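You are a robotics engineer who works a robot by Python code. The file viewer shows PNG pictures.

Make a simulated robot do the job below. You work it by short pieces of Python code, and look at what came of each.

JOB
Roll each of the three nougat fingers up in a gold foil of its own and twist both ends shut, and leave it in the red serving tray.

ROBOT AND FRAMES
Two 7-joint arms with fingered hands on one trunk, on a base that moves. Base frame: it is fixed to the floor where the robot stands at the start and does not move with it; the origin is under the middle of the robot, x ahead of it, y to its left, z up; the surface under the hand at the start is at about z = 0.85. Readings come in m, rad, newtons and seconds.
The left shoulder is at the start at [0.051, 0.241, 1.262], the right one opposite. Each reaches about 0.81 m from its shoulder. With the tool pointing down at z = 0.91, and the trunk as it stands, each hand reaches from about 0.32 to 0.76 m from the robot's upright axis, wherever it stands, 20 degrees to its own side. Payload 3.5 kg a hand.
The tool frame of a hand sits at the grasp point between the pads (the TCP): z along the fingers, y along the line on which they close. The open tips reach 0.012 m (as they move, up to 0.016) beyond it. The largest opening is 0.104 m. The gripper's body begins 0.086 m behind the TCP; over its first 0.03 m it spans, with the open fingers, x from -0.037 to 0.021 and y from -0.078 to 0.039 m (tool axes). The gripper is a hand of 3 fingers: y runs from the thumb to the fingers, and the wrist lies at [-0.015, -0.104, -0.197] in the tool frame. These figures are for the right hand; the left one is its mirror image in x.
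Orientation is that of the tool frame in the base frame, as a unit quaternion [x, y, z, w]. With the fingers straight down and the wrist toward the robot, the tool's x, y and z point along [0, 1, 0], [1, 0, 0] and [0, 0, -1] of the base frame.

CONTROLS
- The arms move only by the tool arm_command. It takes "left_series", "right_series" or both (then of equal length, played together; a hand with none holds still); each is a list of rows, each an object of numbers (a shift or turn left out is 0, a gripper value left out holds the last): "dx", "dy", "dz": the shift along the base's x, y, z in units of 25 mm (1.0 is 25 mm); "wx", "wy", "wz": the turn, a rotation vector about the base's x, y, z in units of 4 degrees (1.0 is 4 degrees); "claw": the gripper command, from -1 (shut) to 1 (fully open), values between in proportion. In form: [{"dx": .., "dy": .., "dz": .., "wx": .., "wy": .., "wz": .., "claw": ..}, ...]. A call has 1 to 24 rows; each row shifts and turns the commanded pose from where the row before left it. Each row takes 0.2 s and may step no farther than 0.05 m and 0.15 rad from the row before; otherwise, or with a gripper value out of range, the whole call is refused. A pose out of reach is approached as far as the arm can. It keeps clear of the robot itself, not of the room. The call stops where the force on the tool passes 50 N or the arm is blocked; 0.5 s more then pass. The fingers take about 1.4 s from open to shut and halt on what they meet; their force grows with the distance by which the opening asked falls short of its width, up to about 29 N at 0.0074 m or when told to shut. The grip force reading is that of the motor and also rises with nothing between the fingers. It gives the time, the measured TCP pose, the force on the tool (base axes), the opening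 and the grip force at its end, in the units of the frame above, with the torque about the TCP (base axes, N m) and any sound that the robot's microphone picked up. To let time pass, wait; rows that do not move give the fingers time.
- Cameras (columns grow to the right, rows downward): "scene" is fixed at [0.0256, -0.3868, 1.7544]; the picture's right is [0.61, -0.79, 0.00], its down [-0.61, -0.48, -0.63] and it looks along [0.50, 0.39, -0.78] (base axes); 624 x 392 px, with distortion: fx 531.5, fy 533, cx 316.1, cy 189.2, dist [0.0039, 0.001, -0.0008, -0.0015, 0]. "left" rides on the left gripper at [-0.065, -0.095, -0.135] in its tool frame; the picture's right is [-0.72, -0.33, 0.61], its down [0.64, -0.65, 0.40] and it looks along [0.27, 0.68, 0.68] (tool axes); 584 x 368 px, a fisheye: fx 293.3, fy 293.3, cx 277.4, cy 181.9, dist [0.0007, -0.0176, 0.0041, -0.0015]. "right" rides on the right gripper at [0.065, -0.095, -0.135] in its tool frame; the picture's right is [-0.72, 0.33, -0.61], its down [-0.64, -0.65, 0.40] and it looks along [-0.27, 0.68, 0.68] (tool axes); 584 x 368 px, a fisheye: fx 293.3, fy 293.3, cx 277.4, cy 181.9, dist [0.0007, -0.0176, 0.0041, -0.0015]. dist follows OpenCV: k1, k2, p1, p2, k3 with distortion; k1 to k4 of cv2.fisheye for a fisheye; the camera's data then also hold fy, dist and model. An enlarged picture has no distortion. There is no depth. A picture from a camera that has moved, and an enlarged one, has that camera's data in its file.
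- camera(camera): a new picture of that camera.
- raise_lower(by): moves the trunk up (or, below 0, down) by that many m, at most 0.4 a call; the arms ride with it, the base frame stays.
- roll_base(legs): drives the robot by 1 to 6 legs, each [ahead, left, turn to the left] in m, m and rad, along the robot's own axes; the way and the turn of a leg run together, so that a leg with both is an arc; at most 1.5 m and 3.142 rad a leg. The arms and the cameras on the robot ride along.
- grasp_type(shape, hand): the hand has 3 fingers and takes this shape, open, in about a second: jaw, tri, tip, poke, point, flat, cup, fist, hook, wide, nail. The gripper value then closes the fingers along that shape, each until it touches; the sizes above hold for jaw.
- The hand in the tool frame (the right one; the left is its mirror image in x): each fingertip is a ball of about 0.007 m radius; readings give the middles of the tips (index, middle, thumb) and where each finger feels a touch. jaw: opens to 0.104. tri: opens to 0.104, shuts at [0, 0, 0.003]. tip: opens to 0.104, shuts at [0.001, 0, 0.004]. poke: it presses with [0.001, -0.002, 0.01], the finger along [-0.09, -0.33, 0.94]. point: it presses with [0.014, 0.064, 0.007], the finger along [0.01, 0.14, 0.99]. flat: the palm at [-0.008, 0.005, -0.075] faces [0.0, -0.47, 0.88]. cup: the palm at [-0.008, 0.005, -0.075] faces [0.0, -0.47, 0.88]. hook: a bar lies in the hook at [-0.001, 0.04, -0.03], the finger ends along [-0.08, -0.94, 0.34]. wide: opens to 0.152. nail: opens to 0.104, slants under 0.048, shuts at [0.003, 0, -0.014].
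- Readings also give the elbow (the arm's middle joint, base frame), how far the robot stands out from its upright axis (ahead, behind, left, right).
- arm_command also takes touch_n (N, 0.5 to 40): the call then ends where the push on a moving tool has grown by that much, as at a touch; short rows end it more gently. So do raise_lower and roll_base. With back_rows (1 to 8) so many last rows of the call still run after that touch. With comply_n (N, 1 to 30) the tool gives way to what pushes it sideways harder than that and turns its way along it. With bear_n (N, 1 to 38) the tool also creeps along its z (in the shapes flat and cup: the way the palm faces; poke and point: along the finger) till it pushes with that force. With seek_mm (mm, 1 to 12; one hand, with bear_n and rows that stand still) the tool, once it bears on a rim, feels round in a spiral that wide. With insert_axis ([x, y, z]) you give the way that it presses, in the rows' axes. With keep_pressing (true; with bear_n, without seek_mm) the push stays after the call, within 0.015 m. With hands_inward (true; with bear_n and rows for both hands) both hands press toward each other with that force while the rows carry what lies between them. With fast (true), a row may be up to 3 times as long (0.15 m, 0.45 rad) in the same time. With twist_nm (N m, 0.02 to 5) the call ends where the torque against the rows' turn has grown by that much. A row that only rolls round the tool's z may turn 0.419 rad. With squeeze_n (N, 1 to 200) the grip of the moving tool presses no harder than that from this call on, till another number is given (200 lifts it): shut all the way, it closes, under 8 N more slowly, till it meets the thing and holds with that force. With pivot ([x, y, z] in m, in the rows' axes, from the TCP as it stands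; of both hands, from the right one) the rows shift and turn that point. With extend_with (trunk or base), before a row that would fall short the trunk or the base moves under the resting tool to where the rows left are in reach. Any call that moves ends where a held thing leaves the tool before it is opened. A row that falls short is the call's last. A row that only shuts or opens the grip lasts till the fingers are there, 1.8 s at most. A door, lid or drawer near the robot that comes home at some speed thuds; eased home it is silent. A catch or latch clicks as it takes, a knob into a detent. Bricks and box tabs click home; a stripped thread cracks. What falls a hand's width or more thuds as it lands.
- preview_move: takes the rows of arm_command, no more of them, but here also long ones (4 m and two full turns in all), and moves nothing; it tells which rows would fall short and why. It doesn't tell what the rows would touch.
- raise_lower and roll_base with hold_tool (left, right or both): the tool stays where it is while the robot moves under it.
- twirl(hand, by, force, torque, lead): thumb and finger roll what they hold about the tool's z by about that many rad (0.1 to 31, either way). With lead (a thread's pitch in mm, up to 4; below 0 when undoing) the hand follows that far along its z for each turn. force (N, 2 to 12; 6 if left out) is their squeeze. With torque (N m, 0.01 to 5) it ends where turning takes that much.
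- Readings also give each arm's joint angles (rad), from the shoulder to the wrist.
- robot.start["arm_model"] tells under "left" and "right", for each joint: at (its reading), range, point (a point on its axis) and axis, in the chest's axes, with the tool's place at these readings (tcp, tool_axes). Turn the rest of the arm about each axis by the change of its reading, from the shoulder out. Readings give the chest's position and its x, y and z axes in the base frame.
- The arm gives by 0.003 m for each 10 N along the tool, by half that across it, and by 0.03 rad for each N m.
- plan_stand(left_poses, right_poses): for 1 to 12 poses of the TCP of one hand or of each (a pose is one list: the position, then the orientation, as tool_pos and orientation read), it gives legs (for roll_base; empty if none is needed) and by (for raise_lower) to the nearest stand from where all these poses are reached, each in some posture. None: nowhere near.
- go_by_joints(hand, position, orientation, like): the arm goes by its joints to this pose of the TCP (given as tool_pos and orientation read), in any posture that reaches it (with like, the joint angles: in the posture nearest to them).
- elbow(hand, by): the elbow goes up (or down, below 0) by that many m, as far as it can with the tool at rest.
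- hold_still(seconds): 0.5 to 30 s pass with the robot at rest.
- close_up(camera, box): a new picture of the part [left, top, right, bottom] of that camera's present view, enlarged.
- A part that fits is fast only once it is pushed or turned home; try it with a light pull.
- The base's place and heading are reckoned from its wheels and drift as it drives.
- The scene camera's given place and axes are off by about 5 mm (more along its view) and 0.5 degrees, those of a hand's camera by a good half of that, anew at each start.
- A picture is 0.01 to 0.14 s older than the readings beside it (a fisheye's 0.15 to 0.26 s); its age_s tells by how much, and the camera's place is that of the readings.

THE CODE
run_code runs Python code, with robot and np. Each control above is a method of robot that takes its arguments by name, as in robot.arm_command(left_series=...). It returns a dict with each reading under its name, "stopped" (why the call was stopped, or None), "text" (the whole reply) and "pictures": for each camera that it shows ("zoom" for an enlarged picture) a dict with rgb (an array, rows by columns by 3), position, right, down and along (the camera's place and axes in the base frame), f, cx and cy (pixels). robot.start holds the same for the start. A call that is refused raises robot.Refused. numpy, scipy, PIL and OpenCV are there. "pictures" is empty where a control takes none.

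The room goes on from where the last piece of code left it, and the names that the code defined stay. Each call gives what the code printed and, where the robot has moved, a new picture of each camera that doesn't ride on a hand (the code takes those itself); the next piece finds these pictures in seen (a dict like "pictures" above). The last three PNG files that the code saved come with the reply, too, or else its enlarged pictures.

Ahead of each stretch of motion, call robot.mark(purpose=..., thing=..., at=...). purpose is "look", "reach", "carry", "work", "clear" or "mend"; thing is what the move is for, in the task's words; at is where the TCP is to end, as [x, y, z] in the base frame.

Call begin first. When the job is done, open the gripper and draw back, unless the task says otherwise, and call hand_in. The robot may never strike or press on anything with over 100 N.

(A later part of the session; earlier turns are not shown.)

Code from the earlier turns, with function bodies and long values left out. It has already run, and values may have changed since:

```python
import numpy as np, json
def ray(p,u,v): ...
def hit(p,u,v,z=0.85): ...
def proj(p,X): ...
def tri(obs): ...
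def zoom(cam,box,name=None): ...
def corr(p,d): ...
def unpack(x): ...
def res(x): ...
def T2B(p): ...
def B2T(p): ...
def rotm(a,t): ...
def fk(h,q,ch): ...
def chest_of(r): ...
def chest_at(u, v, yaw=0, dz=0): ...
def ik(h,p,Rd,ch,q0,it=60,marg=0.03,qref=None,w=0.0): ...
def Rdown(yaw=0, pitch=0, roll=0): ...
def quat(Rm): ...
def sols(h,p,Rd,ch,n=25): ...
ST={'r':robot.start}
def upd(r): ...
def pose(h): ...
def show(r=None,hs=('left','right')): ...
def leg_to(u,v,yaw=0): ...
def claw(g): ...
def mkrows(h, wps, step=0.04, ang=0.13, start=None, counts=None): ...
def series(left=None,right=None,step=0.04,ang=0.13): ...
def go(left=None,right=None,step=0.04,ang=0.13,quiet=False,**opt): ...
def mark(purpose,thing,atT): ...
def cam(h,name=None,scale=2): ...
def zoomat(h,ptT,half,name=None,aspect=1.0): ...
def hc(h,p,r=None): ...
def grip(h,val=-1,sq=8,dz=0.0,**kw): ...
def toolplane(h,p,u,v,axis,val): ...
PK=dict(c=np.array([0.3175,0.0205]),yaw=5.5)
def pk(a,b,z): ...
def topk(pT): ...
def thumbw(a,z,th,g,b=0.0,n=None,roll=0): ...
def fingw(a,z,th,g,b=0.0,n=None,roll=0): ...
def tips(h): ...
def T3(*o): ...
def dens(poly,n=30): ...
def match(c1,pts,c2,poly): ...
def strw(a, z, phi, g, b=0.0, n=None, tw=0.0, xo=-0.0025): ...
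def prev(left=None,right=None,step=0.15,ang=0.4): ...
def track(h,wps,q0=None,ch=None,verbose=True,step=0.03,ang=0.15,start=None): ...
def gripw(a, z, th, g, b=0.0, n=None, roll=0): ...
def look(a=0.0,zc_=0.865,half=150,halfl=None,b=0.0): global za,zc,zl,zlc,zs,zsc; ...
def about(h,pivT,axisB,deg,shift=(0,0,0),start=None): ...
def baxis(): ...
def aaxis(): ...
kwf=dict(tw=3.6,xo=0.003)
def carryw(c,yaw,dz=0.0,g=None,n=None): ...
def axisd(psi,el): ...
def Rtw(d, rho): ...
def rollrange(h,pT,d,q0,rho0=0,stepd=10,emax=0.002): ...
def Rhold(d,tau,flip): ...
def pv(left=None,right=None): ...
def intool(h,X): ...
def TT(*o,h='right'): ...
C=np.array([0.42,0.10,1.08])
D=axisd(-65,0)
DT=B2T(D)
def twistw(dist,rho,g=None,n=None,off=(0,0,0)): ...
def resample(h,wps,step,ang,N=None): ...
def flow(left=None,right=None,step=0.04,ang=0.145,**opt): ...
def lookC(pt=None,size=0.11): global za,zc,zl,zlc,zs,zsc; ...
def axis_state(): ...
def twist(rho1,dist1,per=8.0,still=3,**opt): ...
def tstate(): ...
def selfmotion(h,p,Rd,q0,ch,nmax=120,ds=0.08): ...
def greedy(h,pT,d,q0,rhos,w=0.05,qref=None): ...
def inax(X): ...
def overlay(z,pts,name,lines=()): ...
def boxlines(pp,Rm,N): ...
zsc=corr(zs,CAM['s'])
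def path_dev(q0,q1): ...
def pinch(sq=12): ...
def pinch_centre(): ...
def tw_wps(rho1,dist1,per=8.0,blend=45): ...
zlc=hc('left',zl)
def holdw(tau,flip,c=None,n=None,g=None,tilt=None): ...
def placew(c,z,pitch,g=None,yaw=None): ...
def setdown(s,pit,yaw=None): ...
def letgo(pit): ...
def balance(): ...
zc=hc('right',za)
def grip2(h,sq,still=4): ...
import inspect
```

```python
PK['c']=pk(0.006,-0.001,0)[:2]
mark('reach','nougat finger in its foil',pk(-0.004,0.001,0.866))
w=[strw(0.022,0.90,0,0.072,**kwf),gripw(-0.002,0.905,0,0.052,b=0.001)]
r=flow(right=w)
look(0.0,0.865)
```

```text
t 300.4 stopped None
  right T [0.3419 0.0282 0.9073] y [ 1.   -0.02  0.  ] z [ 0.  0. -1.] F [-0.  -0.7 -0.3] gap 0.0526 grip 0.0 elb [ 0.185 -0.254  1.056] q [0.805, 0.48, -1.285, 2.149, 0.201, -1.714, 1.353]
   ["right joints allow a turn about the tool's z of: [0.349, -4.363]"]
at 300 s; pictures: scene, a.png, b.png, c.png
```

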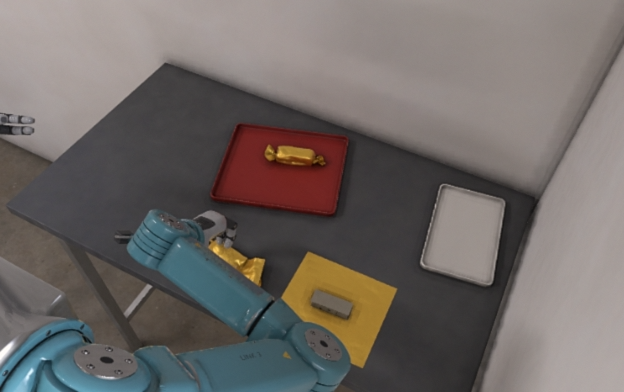

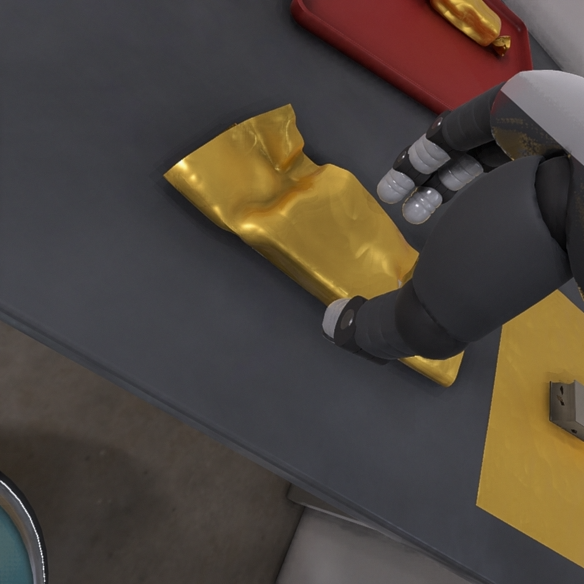

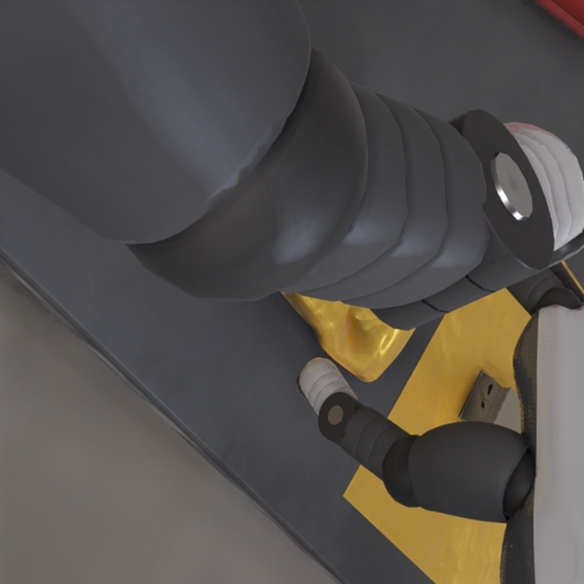

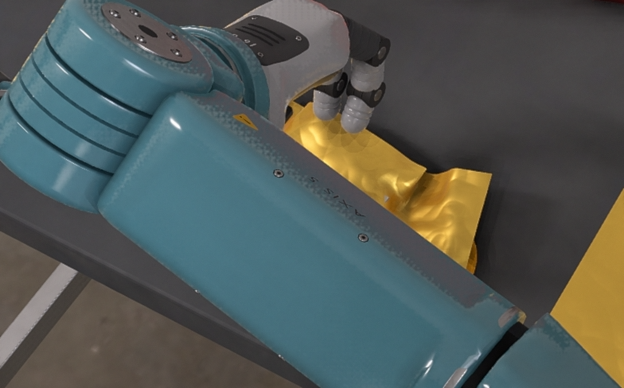

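```python
from PIL import Image, ImageDraw
def overlay(cam,fn,a0=0,b0=0,dyaw=0,L=0.075,W=0.0255,z0=0.8495,z1=0.869,extra=()):
    im=Image.fromarray(cam['rgb']).copy(); d=ImageDraw.Draw(im); c,s=np.cos(np.radians(dyaw)),np.sin(np.radians(dyaw))
    P=lambda a,b,z: tuple(proj(cam,T2B(pk(a0+c*a-s*b,b0+s*a+c*b,z)))[0])
    cs=[(-W/2,-L/2),(W/2,-L/2),(W/2,L/2),(-W/2,L/2)]
    for i in range(4):
        d.line([P(*cs[i],z1),P(*cs[(i+1)%4],z1)],fill=(0,255,255)); d.line([P(*cs[i],z0),P(*cs[(i+1)%4],z0)],fill=(0,120,255)); d.line([P(*cs[i],z0),P(*cs[i],z1)],fill=(0,120,255))
    im=im.resize((im.width*3//2,im.height*3//2),Image.LANCZOS); im.save(fn)
overlay(zc,'a.png'); overlay(zsc,'c.png')
for z in (0.869,0.875):
    print(z,[topk(B2T(hit(zc,u,v,z))).round(4).tolist() for u,v in ((250,225),(330,285),(325,165),(350,172),(415,250),(310,180))])
print(z,[topk(B2T(hit(zc,u,v,0.851))).round(4).tolist() for u,v in ((240,238),(326,303),(449,386),(164,175))])
```

```text
0.869 [[-0.0099, 0.0478, 0.869], [-0.01, 0.0011, 0.869], [0.0436, 0.0356, 0.869], [0.0514, 0.0217, 0.869], [0.0386, -0.0355, 0.869], [0.0296, 0.0376, 0.869]]
0.875 [[-0.013, 0.0485, 0.875], [-0.0131, 0.0034, 0.875], [0.0387, 0.0367, 0.875], [0.0463, 0.0233, 0.875], [0.0339, -0.032, 0.875], [0.0252, 0.0385, 0.875]]
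0.875 [[-0.0092, 0.0459, 0.851], [-0.0101, -0.0082, 0.851], [-0.007, -0.0991, 0.851], [-0.0064, 0.0898, 0.851]]
at 300 s; pictures: a.png, c.png
```

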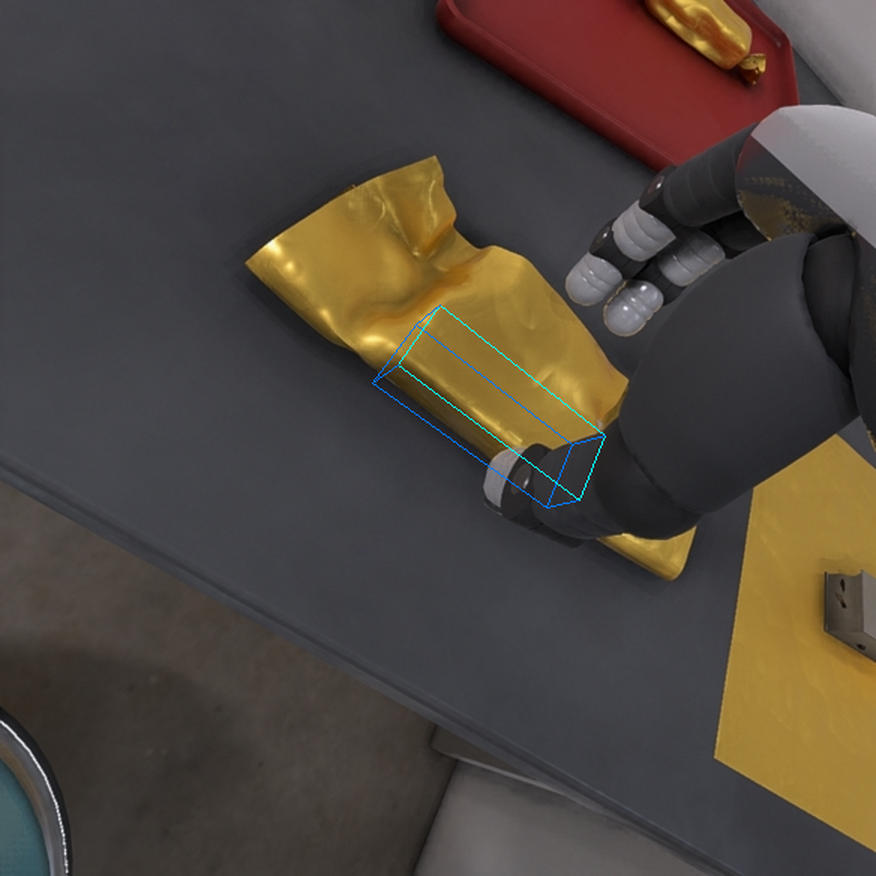

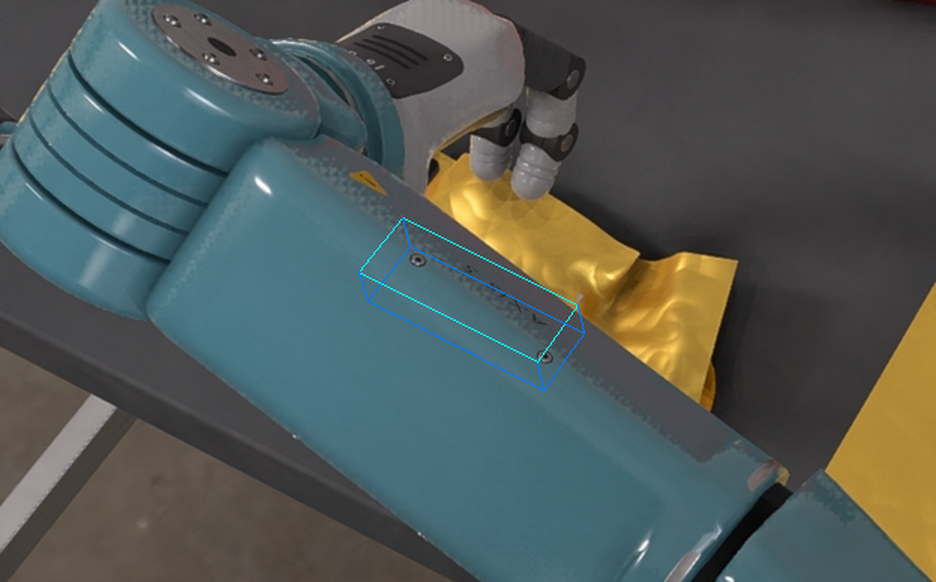

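```python
print(T3((zc,402,282),(zsc,387,199)))
PK['c']=pk(0.0025,0,0)[:2]
mark('reach','nougat finger in its foil',pk(0,0.001,0.866))
r=go(right=[gripw(0.0,0.885,0,0.046,b=0.001,n=2),gripw(-0.001,0.8625,0,0.043,b=0.001,n=4)],touch_n=2.5)
look(0.0,0.865)
```

```text
(array([ 0.0165, -0.0357,  0.8677]), [0.0005, 0.0005])
t 302.4 stopped None
  right T [0.3462 0.0278 0.8675] y [ 1.   -0.02 -0.  ] z [-0. -0. -1.] F [0.  0.2 0. ] gap 0.044 grip 0.0 elb [ 0.176 -0.256  1.05 ] q [0.766, 0.487, -1.34, 2.044, 0.138, -1.587, 1.375]
   ["right joints allow a turn about the tool's z of: [1.571, -4.363]"]
at 302 s; pictures: scene, a.png, b.png, c.png
```

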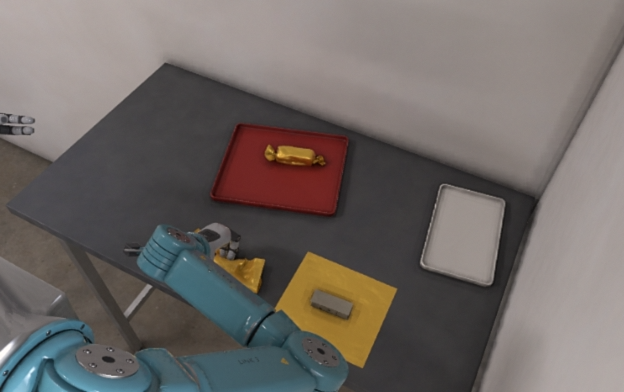

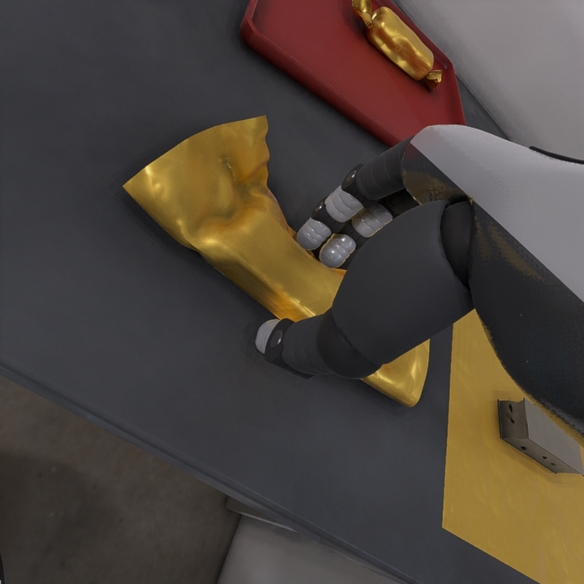

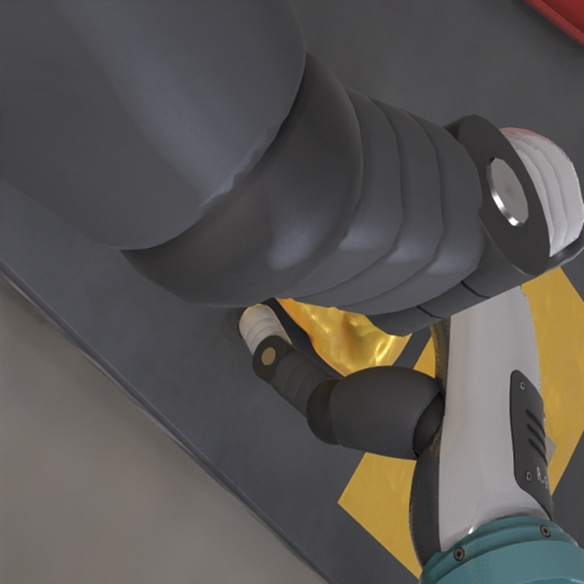

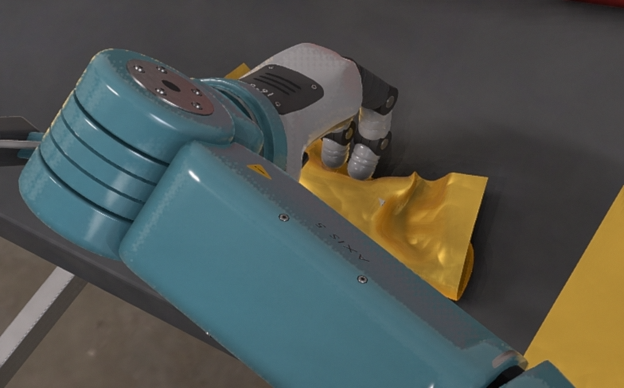

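```python
r=upd(robot.arm_command(right_series=[dict(dz=-0.07),dict(claw=-1)]+[dict(dx=0)]*4,squeeze_n=9)); ST['gright']=0; show(r,['right']); print(tips('right'), r['right_fingertips'], r.get('right_touch'))
look(0.0,0.865)
overlay(zc,'a.png')
```

```text
t 304.4 stopped None
  right T [0.3459 0.0283 0.8647] y [ 1.   -0.01 -0.  ] z [-0.   -0.01 -1.  ] F [0.8 0.3 0.7] gap 0.018 grip 8.7 elb [ 0.177 -0.255  1.05 ] q [0.763, 0.487, -1.342, 2.04, 0.136, -1.583, 1.375]
   ['right_touch: [-, -, [0.0001, -0.0187, 0.0039]]', "right joints allow a turn about the tool's z of: [1.571, -4.363]"]
[array([0.015 , 0.0078, 0.8609]), array([ 0.015 , -0.01  ,  0.8592]), array([-0.0251,  0.0011,  0.8611])] [[0.0063, 0.0153, 0.0037], [-0.0114, 0.0153, 0.0055], [-0.0003, -0.0248, 0.0037]] [None, None, [0.0001, -0.0187, 0.0039]]
at 305 s; pictures: scene, b.png, c.png, a.png
```

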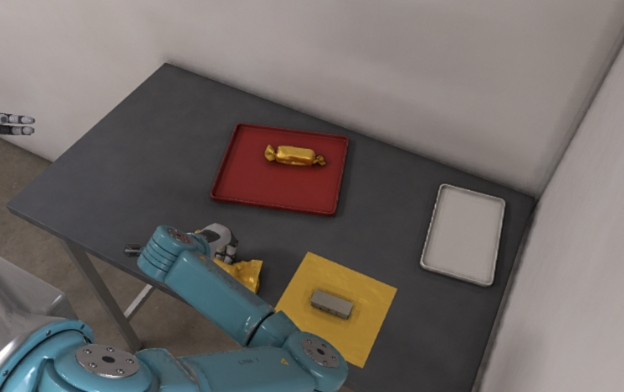

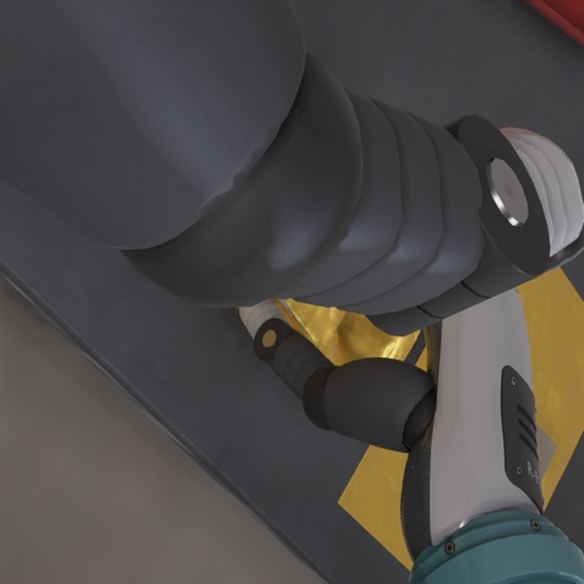

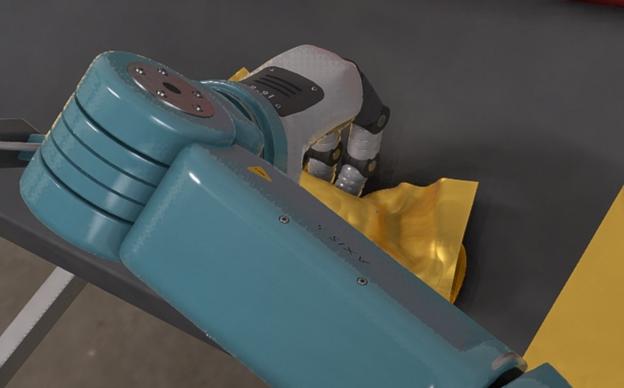

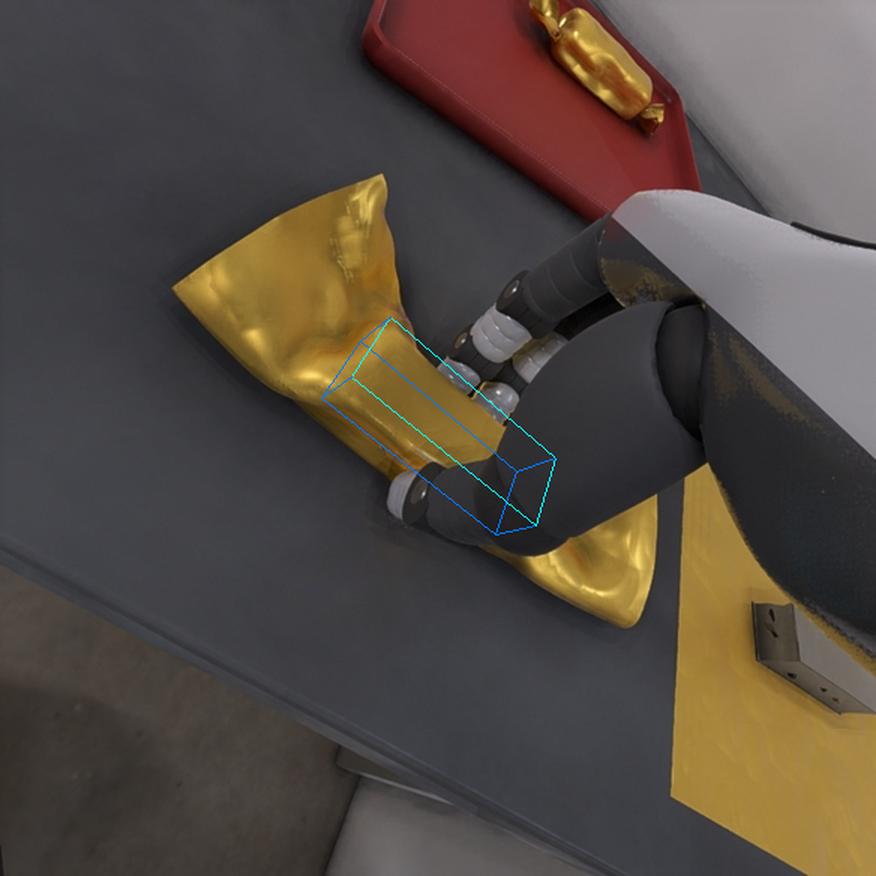

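```python
TILT=0; NT=np.array([0.0,-0.0047,0.006]); PC=np.zeros(3); OFF=np.zeros(3)
p0=B2T(pose('right')[0])
wr=[(p0+[0.005,0,0.04],None,None), holdw(60,0.25,(0.37,0.04,0.99)), holdw(30,0.62,(0.41,0.07,1.06)), holdw(45,1)]
wl=[twistw(0.14,-135,0.06)]
print(pv(None,wr)); print(pv(wl,None))
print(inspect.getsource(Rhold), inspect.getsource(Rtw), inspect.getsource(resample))
```

```text
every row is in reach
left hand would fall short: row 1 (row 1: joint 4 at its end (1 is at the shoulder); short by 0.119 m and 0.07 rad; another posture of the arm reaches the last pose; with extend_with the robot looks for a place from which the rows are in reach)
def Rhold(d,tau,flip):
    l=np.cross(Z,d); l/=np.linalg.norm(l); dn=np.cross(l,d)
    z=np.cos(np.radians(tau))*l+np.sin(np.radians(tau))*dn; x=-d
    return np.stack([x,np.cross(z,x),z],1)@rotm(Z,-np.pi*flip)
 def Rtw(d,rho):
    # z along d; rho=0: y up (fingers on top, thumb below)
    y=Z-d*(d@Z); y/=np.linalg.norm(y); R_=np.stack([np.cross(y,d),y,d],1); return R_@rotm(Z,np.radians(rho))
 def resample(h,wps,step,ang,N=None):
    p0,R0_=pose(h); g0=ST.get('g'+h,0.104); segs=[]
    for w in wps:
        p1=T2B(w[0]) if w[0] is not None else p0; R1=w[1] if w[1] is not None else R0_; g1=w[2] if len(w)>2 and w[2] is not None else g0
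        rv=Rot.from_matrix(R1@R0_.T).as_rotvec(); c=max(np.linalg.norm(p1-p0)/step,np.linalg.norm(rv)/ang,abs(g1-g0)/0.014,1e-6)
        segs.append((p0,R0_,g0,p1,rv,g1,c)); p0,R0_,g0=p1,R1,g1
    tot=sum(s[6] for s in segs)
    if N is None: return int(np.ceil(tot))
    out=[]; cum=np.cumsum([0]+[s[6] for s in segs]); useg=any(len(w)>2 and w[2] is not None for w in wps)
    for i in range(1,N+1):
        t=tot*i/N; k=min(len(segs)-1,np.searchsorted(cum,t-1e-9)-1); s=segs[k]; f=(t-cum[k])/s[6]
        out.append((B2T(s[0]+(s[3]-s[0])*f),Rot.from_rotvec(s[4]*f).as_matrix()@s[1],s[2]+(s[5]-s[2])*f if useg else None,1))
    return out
at 305 s; pictures: scene
```

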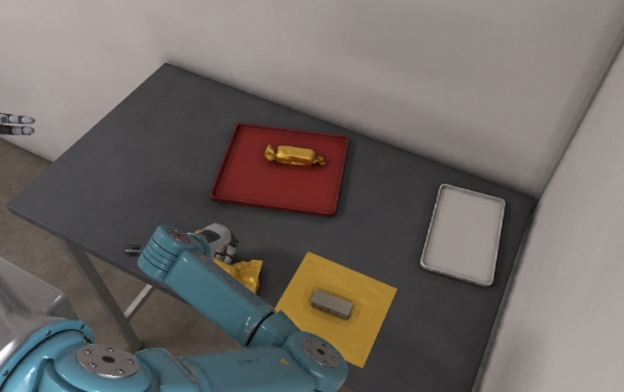

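```python
print(B2T(pose('left')[0]), ST['r']['left_joint angles'], [j['range'] for j in robot.start['arm_model']['left']['joints']] if 'joints' in robot.start['arm_model']['left'] else robot.start['arm_model']['left'].keys())
for rho in (-135,-150,-170,-190):
    print(rho, pv([twistw(0.24,rho,0.06,off=(0,0,0.03)),twistw(0.2,rho,0.06,off=(0,0,0.02)),twistw(0.17,rho,0.06),twistw(0.14,rho,0.06),twistw(0.11,rho,0.06),twistw(0.078,rho,0.06)],None)[:260])
```

```text
[0.3105 0.3708 1.1228] [-0.127, 0.41, 0.71, 2.47, 1.4, -1.511, 1.859] dict_keys(['at', 'range', 'point', 'axis', 'slides', 'tcp', 'tool_axes'])
-135 left hand would fall short: row 1, 2, 3, 4, 5 (row 1: joint 4 at its end (1 is at the shoulder); short by 0.034 m and 0.07 rad; another posture of the arm reaches the last pose; with extend_with the robot looks for a place from which the rows are in reach)
-150 left hand would fall short: row 1, 2 (row 1: joint 4 at its end (1 is at the shoulder); short by 0.019 m and 0.052 rad; another posture of the arm reaches the last pose; with extend_with the robot looks for a place from which the rows are in reach)
-170 every row is in reach
-190 every row is in reach
at 305 s; pictures: scene
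```

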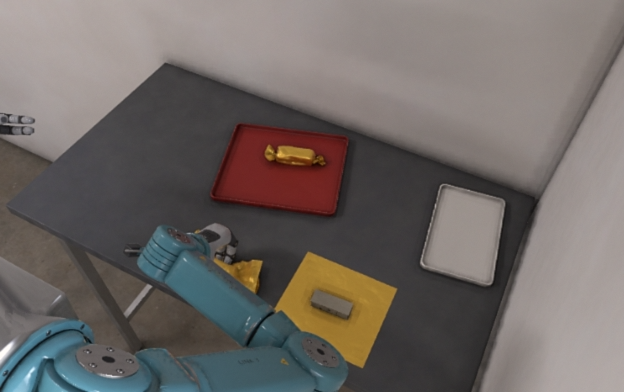

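```python
for tau in (70,75,80):
    wr=[(p0+[0.005,0,0.04],None,None), holdw(65,0.25,(0.37,0.04,0.99)), holdw(55,0.62,(0.41,0.07,1.06)), holdw(tau,1)]
    print(tau,pv(None,wr)[:300])
for rho in (-155,-160,-165):
    w=[twistw(0.22,rho-5,0.06,off=(0,0,0.025)),twistw(0.17,rho,0.06),twistw(0.14,rho,0.06),twistw(0.11,rho,0.06),twistw(0.078,rho,0.06)]
    print(rho,pv(w,None)[:200])
rho=-160
w=[twistw(0.22,rho-5,0.06,off=(0,0,0.025)),twistw(0.14,rho,0.06),twistw(0.078,rho,0.06)]+[twistw(0.066,r_,0.06) for r_ in range(rho+30,300,30)]
print(pv(w,None))
```

```text
70 every row is in reach
75 every row is in reach
80 every row is in reach
-155 every row is in reach
-160 every row is in reach
-165 every row is in reach
every row is in reach
at 305 s; pictures: scene
```

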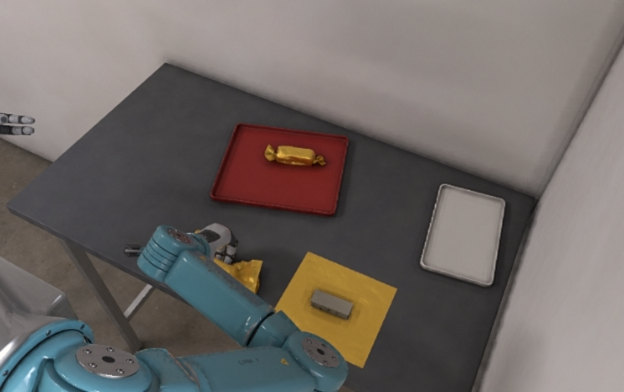

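```python
tau=70
wr=[(p0+[0.005,0,0.04],None,None), holdw(65,0.25,(0.37,0.04,0.99)), holdw(55,0.62,(0.41,0.07,1.06)), holdw(tau,1)]
wl=[twistw(0.22,-165,0.06,off=(0,0,0.025)),twistw(0.14,-160,0.06)]
mark('carry','nougat finger in its foil',wr[-1][0])
r=flow(left=wl,right=wr)
TW=dict(rho=-160,dist=0.14); OFF=axis_state()-C; print(OFF)
lookC(C-0.04*DT,0.11)
```

```text
t 310.9 stopped None
  left T [0.3595 0.2261 1.0792] y [ 0.31  0.15 -0.94] z [ 0.42 -0.91 -0.  ] F [-0.7  0.  -0.3] gap 0.0585 grip 0.0 elb [0.038 0.446 0.98 ] q [0.126, 0.351, 0.024, 2.435, 0.946, -1.51, 2.384]
  right T [0.4152 0.0966 1.0841] y [-0.85 -0.4  -0.34] z [ 0.31  0.14 -0.94] F [ 0.6 -0.8 -0.8] gap 0.018 grip 9.2 elb [ 0.294 -0.116  1.321] q [1.866, 0.009, -1.758, 1.166, 2.03, -1.717, -2.449]
   ['right_touch: [[0.0062, 0.0087, 0.0039], -, [-0.0012, -0.0184, 0.0037]]', "left joints allow a turn about the tool's z of: [6.283, -0.873]", "right joints allow a turn about the tool's z of: [1.92, -0.873]"]
[ 0.0011 -0.0007  0.    ]
at 311 s; pictures: scene, a.png, b.png, c.png
```

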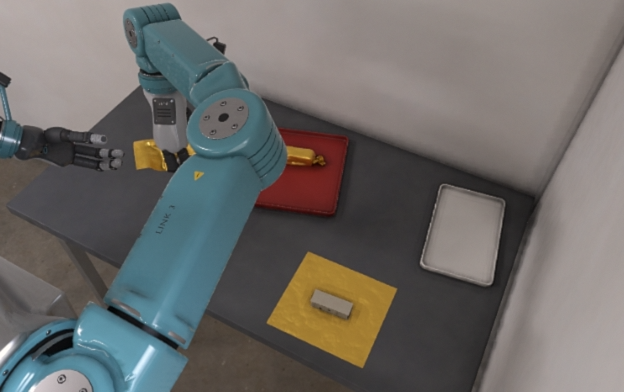

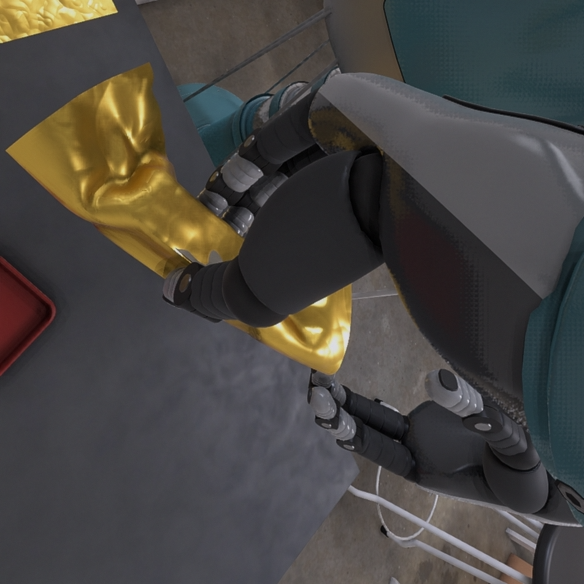

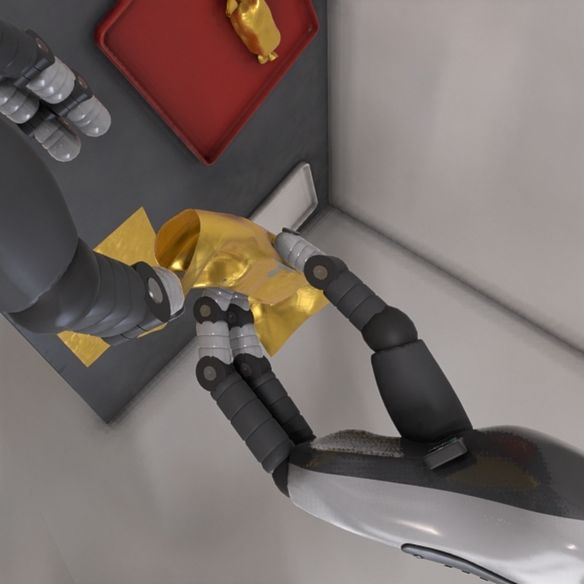

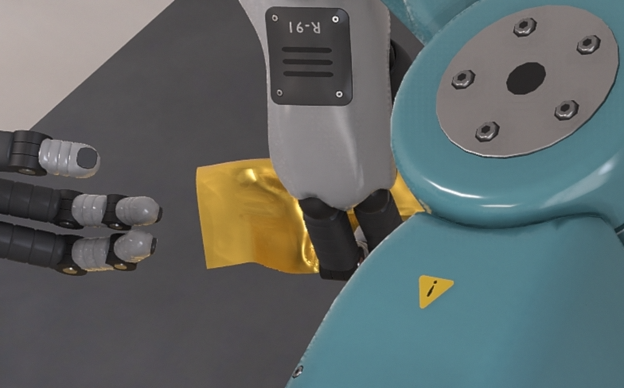

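```python
print('L',TT((zc,334,374),(zsc,196,167),h='left'), TT((zlc,192,209),(zsc,196,167),h='left'), TT((zlc,138,337),(zsc,207,268),h='left'))
print('R',TT((zc,334,374),(zsc,196,167)), TT((zlc,192,209),(zsc,196,167)), TT((zlc,138,337),(zsc,207,268)))
zA=zoomat('right',axis_state(),40,'a.png'); zB=zoomat('left',C-0.07*DT,45,'b.png')
```

```text
L (array([-0.0127, -0.0023,  0.0445]), [0.0018, 0.0018]) (array([-0.0146, -0.0003,  0.0419]), [0.0003, 0.0003]) (array([ 0.0436, -0.0221,  0.0636]), [0.0005, 0.0005])
R (array([-0.0965, -0.015 ,  0.0039]), [0.0018, 0.0018]) (array([-0.099 , -0.0169,  0.006 ]), [0.0003, 0.0003]) (array([-0.0773,  0.0414, -0.0155]), [0.0005, 0.0005])
at 311 s; pictures: a.png, b.png
```

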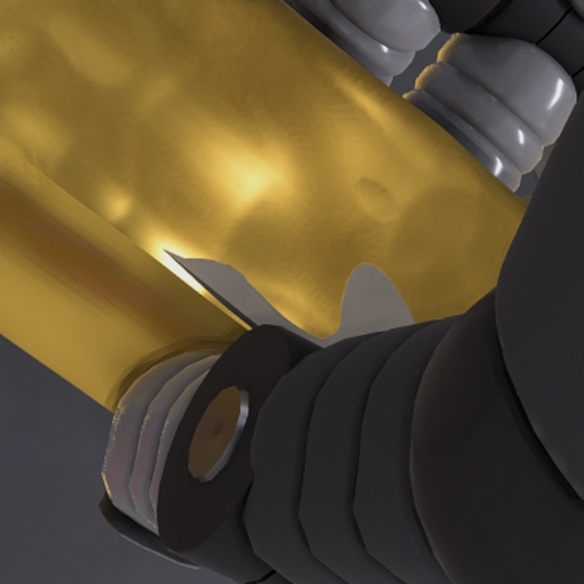

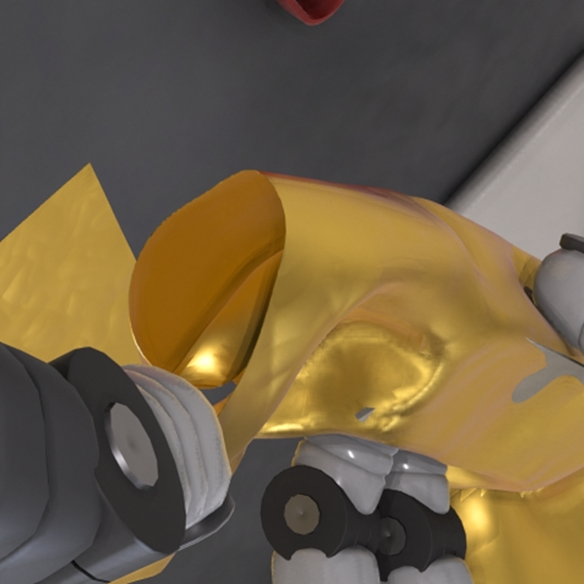

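```python
cB=hc('left',zB)
for zz in (0.043,0.05):
    print(zz,[toolplane('left',cB,u,v,2,zz).round(4).tolist() for u,v in ((250,172),(170,215),(130,290),(160,365),(215,388),(285,220),(270,305),(235,400))])
print(ST['r']['left_fingertips'])
```

```text
0.043 [[-0.0132, 0.001, 0.043], [-0.0013, 0.0029, 0.043], [0.0081, -0.002, 0.043], [0.009, -0.0122, 0.043], [0.004, -0.0183, 0.043], [-0.0139, -0.0067, 0.043], [-0.007, -0.0141, 0.043], [0.0024, -0.0209, 0.043]]
0.05 [[-0.0112, 0.0047, 0.05], [0.0012, 0.0066, 0.05], [0.0109, 0.0015, 0.05], [0.0118, -0.009, 0.05], [0.0066, -0.0154, 0.05], [-0.0119, -0.0033, 0.05], [-0.0048, -0.011, 0.05], [0.005, -0.018, 0.05]]
[[-0.005, 0.036, 0.0049], [0.0109, 0.0369, 0.004], [-0.0003, -0.038, 0.0036]]
at 311 s; pictures: none, as the robot has not moved
```

```python
def loff(x,y,rho=None): return OFF+B2T(Rtw(D,TW['rho'] if rho is None else rho)@np.array([x,y,0]))
mark('reach','end of the gold foil',C-0.077*DT)
r=go(left=[twistw(0.105,-160,0.06,2,loff(0.003,-0.008)),twistw(0.078,-160,0.055,2,loff(0.004,-0.008)),twistw(0.077,-160,0.022,4,loff(0.004,-0.005))],touch_n=4,quiet=True); tstate()
lookC(C-0.06*DT,0.09)
```

```text
t 316.9 None rho -160 dist 0.0762 lateral 0.0052 pull L -0.1 R 0.2 M 0.033 -0.030 gap 0.022 0.0 q [0.253, 0.237, -0.192, 2.363, 0.744, -1.51, 2.461]
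    ['right_touch: [[0.0061, 0.0076, 0.0042], -, [-0.0011, -0.0177, 0.0042]]', "left joints allow a turn about the tool's z of: [6.283, -0.873]"]
at 317 s; pictures: scene, a.png, b.png, c.png
```

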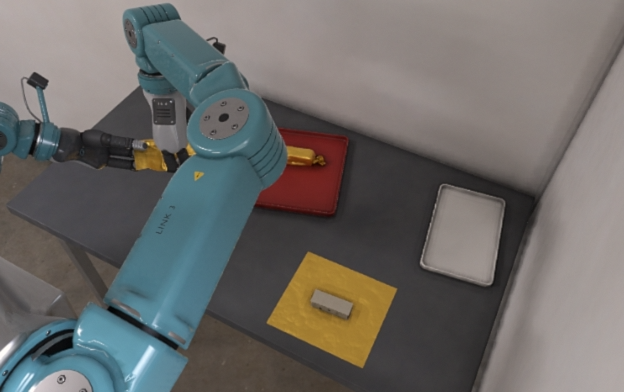

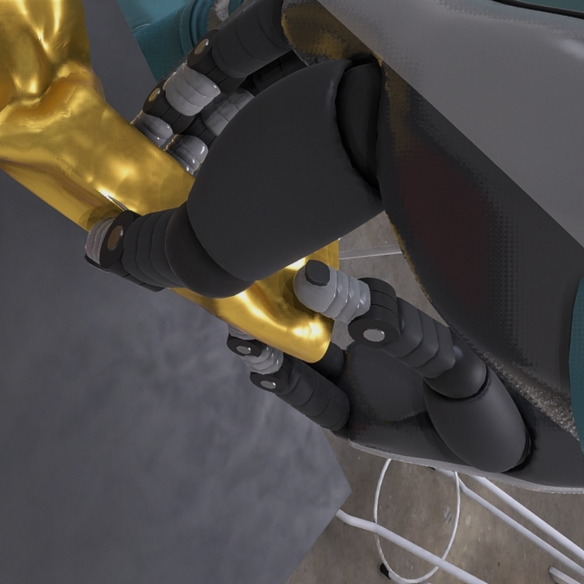

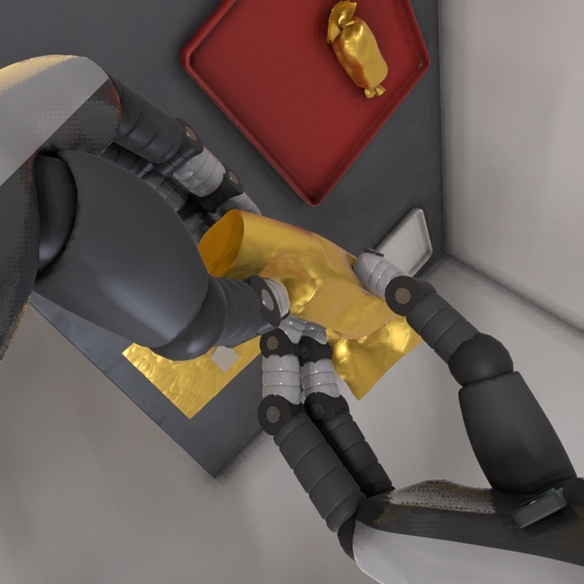

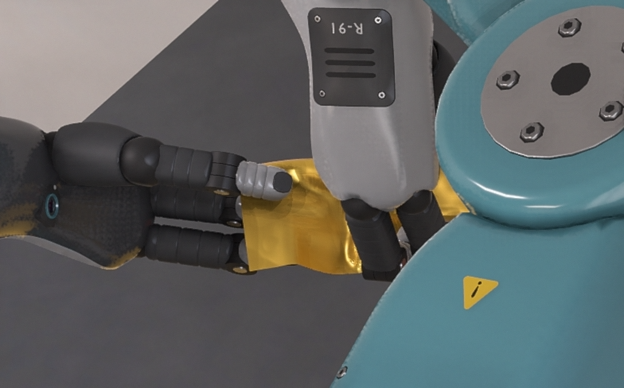

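```python
r=pinch(); PC=pinch_centre(); print(PC)
mark('work','end of the gold foil',C-0.062*DT)
if r['left_grip_force']>6:
    w=tw_wps(-70,0.0745); TW0=dict(TW)
    # one flowing half turn
    w+= [twistw(0.0745+(0.069-0.0745)*i/11,-70+90*i/11,None,1,OFF-B2T(Rtw(D,-70+90*i/11)@PC)) for i in range(1,12)]
    r=go(left=w,quiet=True); TW.update(rho=20,dist=0.069); tstate()
lookC(C-0.05*DT,0.09)
```

```text
t 318.9 None rho -160 dist 0.0740 lateral 0.0047 pull L 0.6 R 1.3 M 0.023 0.014 gap 0.0002 11.8 q [0.253, 0.237, -0.192, 2.363, 0.744, -1.51, 2.461]
    ['left_mean force: [0.17, -0.01, 0.0]', 'right_mean force: [-0.33, -0.09, -0.47]', 'right_touch: [-, -, [-0.0011, -0.0183, 0.0041]]', "left joints allow a turn about the tool's z of: [6.283, -0.873]"]
[[-0.0078, 0.0025, 0.0038], [0.0113, 0.0008, 0.0047], [-0.0001, -0.0087, 0.0044]]
[ 0.0008 -0.0035  0.    ]
t 324.3 None rho 20 dist 0.0664 lateral 0.0042 pull L 0.5 R 0.4 M -0.009 0.008 gap 0.0002 12.4 q [0.291, 0.347, -0.323, 1.583, -0.546, 1.108, 0.935]
    ['right_touch: [[0.0053, 0.0084, 0.0041], -, [-0.0007, -0.0181, 0.004]]', "left joints allow a turn about the tool's z of: [3.665, -4.014]"]
at 325 s; pictures: scene, a.png, b.png, c.png
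```

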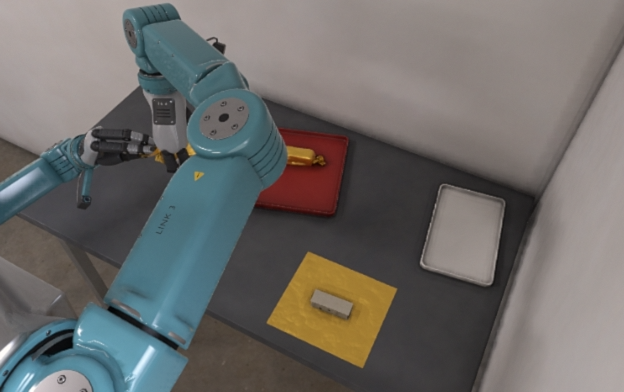

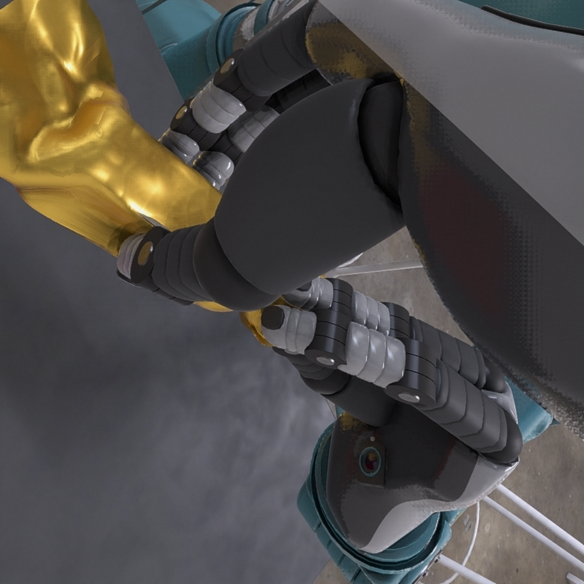

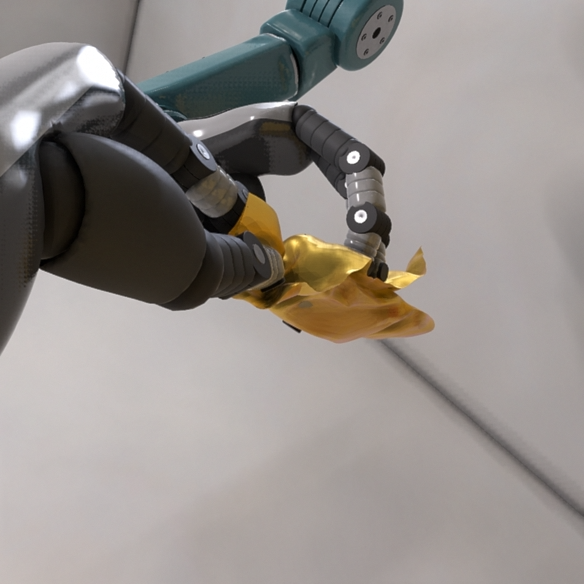

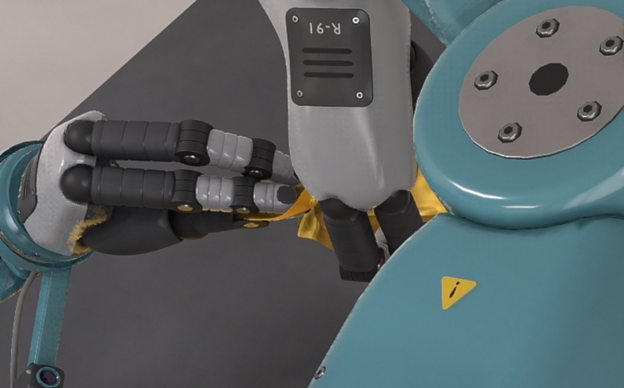

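```python
print(axis_state()-C, OFF)
OFF=axis_state()-C
w=tw_wps(110,0.064)+[twistw(0.064+(0.062-0.064)*min(1,i/12),110+150*i/19,None,1,OFF-B2T(Rtw(D,110+150*i/19)@PC)) for i in range(1,20)]+[(None,None,None,3)]
r=go(left=w,quiet=True); TW.update(rho=260,dist=0.062); tstate()
lookC(C-0.05*DT,0.08)
```

```text
[-0.0004  0.0012  0.0002] [ 0.0011 -0.0007  0.    ]
t 332.1 None rho 260 dist 0.0609 lateral 0.0048 pull L -1.1 R -0.1 M -0.026 -0.002 gap 0.0002 12.0 q [-0.038, 0.222, -0.318, 2.299, -2.866, 0.634, -1.499]
    ['left_mean force: [0.21, -0.01, 0.49]', 'right_mean force: [-0.61, -0.07, -1.25]', 'right_touch: [[0.0048, 0.0082, 0.0032], -, [-0.0011, -0.0166, 0.0038]]', "left joints allow a turn about the tool's z of: [2.269, -3.665]"]
at 332 s; pictures: scene, a.png, b.png, c.png
```

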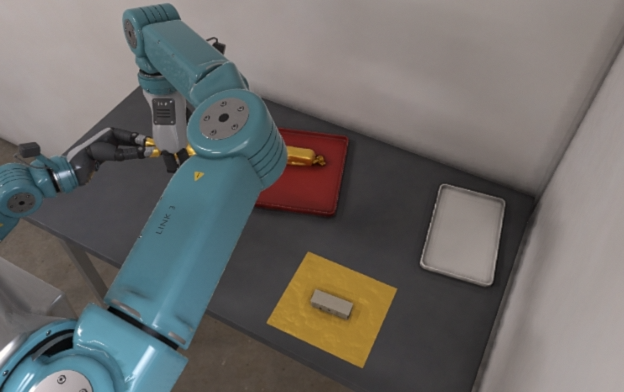

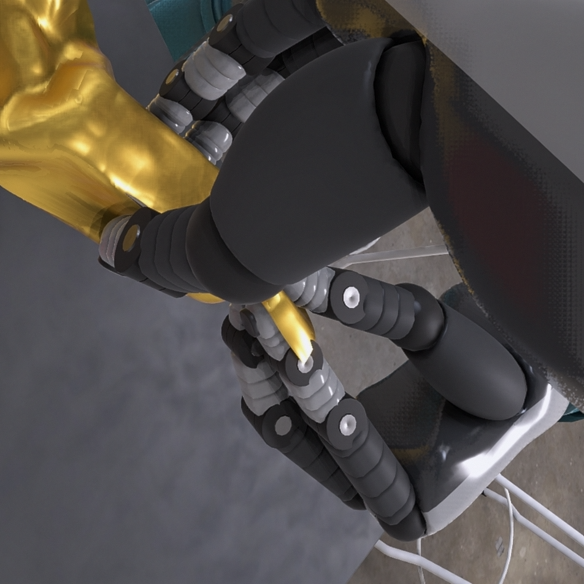

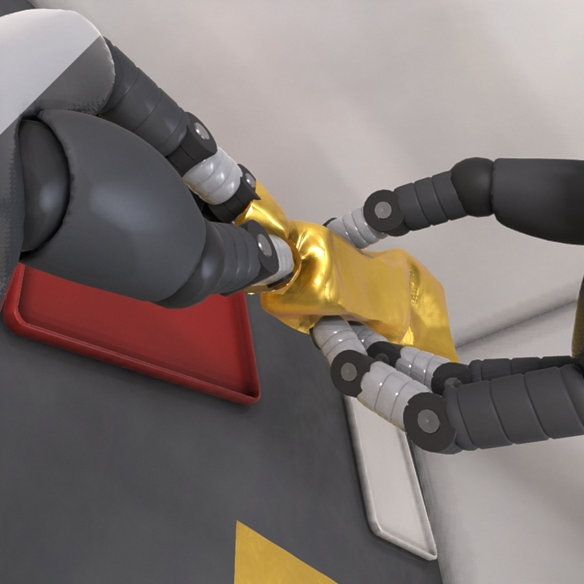

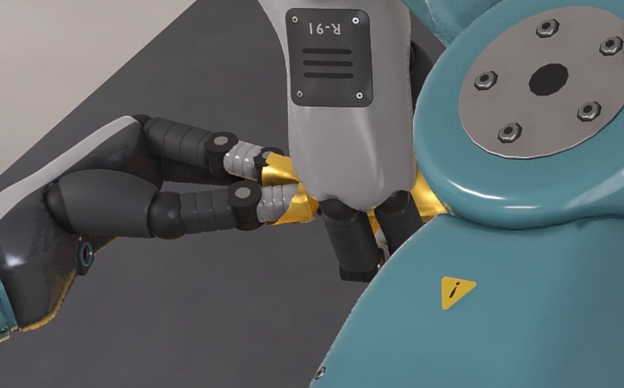

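```python
mark('clear','end of the gold foil',C-0.14*DT)
pl=B2T(pose('left')[0])
r=go(left=[(pl-0.002*DT,None,0.02,3),(pl-0.012*DT,None,0.036,2),(pl-0.05*DT,None,0.04,2),twistw(0.14,245,0.055,3)],quiet=True); PC=np.zeros(3); TW.update(rho=245,dist=0.14); tstate()
lookC(C-0.04*DT,0.08)
```

```text
t 335.9 None rho 245 dist 0.1405 lateral 0.0013 pull L -0.2 R -0.4 M 0.022 0.008 gap 0.0544 0.0 q [-0.18, 0.29, -0.024, 2.482, -2.508, 0.887, -1.466]
    ['right_touch: [[0.0044, 0.0079, 0.0037], -, [-0.0008, -0.0174, 0.0042]]', "left joints allow a turn about the tool's z of: [2.618, -4.189]"]
at 340 s; pictures: scene, a.png, b.png, c.png
```

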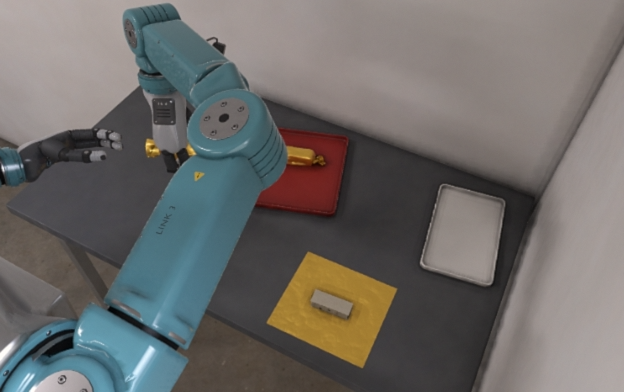

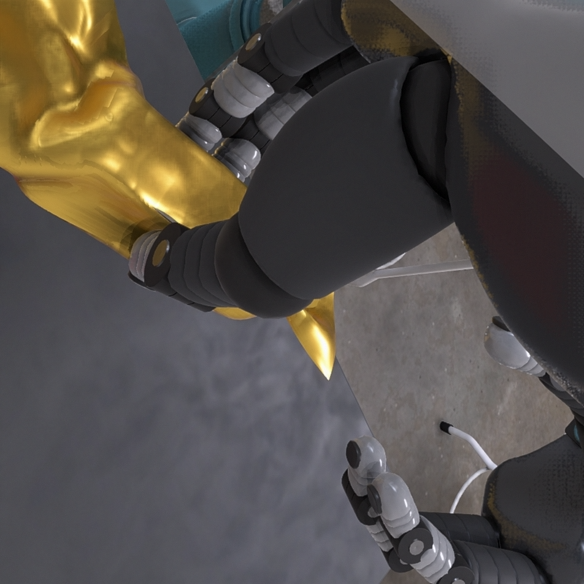

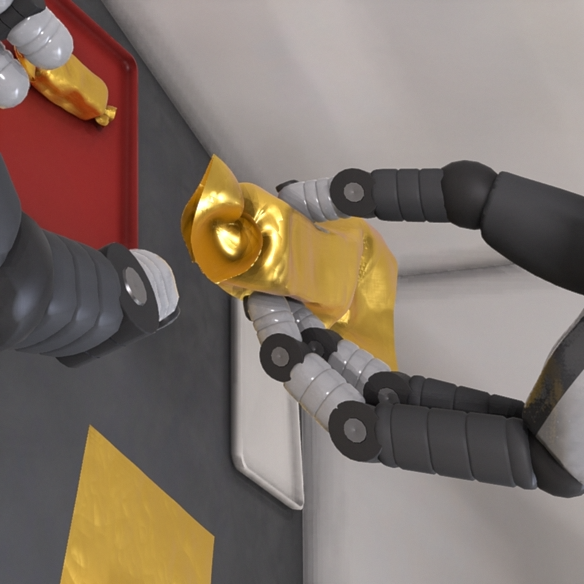

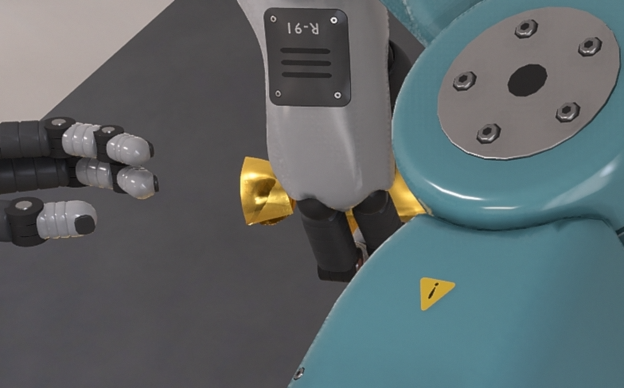

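```python
print('tip corner',TT((zlc,215,155),(zc,329,380),(zsc,246,157)))
wr=[holdw(62,0.66),holdw(53,0.33),holdw(45,0)]
print(pv([twistw(0.14,225,0.06)],wr))
mark('carry','nougat finger in its foil',wr[-1][0])
r=flow(left=[twistw(0.145,225,0.06)],right=wr); TW.update(rho=225,dist=0.145); OFF=axis_state()-C; print(OFF)
lookC(C-0.04*DT,0.11)
```

```text
tip corner (array([-0.0722, -0.0237,  0.0049]), [0.0009, 0.0009, 0.001])
every row is in reach
t 349.7 stopped None
  left T [0.3589 0.2299 1.0795] y [ 0.64  0.3  -0.71] z [ 0.42 -0.91 -0.  ] F [-0.6  0.1 -0.1] gap 0.0589 grip 0.0 elb [-0.016  0.427  0.972] q [-0.056, 0.284, 0.026, 2.508, -2.414, 1.241, -1.164]
  right T [0.4213 0.0975 1.0894] y [0.64 0.3  0.71] z [ 0.65  0.3  -0.7 ] F [ 0.6 -0.1 -1.1] gap 0.0181 grip 8.7 elb [ 0.18  -0.265  1.063] q [0.789, 0.515, -1.129, 2.285, -0.267, -1.138, 1.051]
   ['right_touch: [-, -, [-0.0012, -0.0183, 0.0037]]', "left joints allow a turn about the tool's z of: [2.967, -3.84]", "right joints allow a turn about the tool's z of: [1.396, -5.934]"]
[ 0.0022 -0.0021  0.0018]
at 350 s; pictures: scene, a.png, b.png, c.png
```

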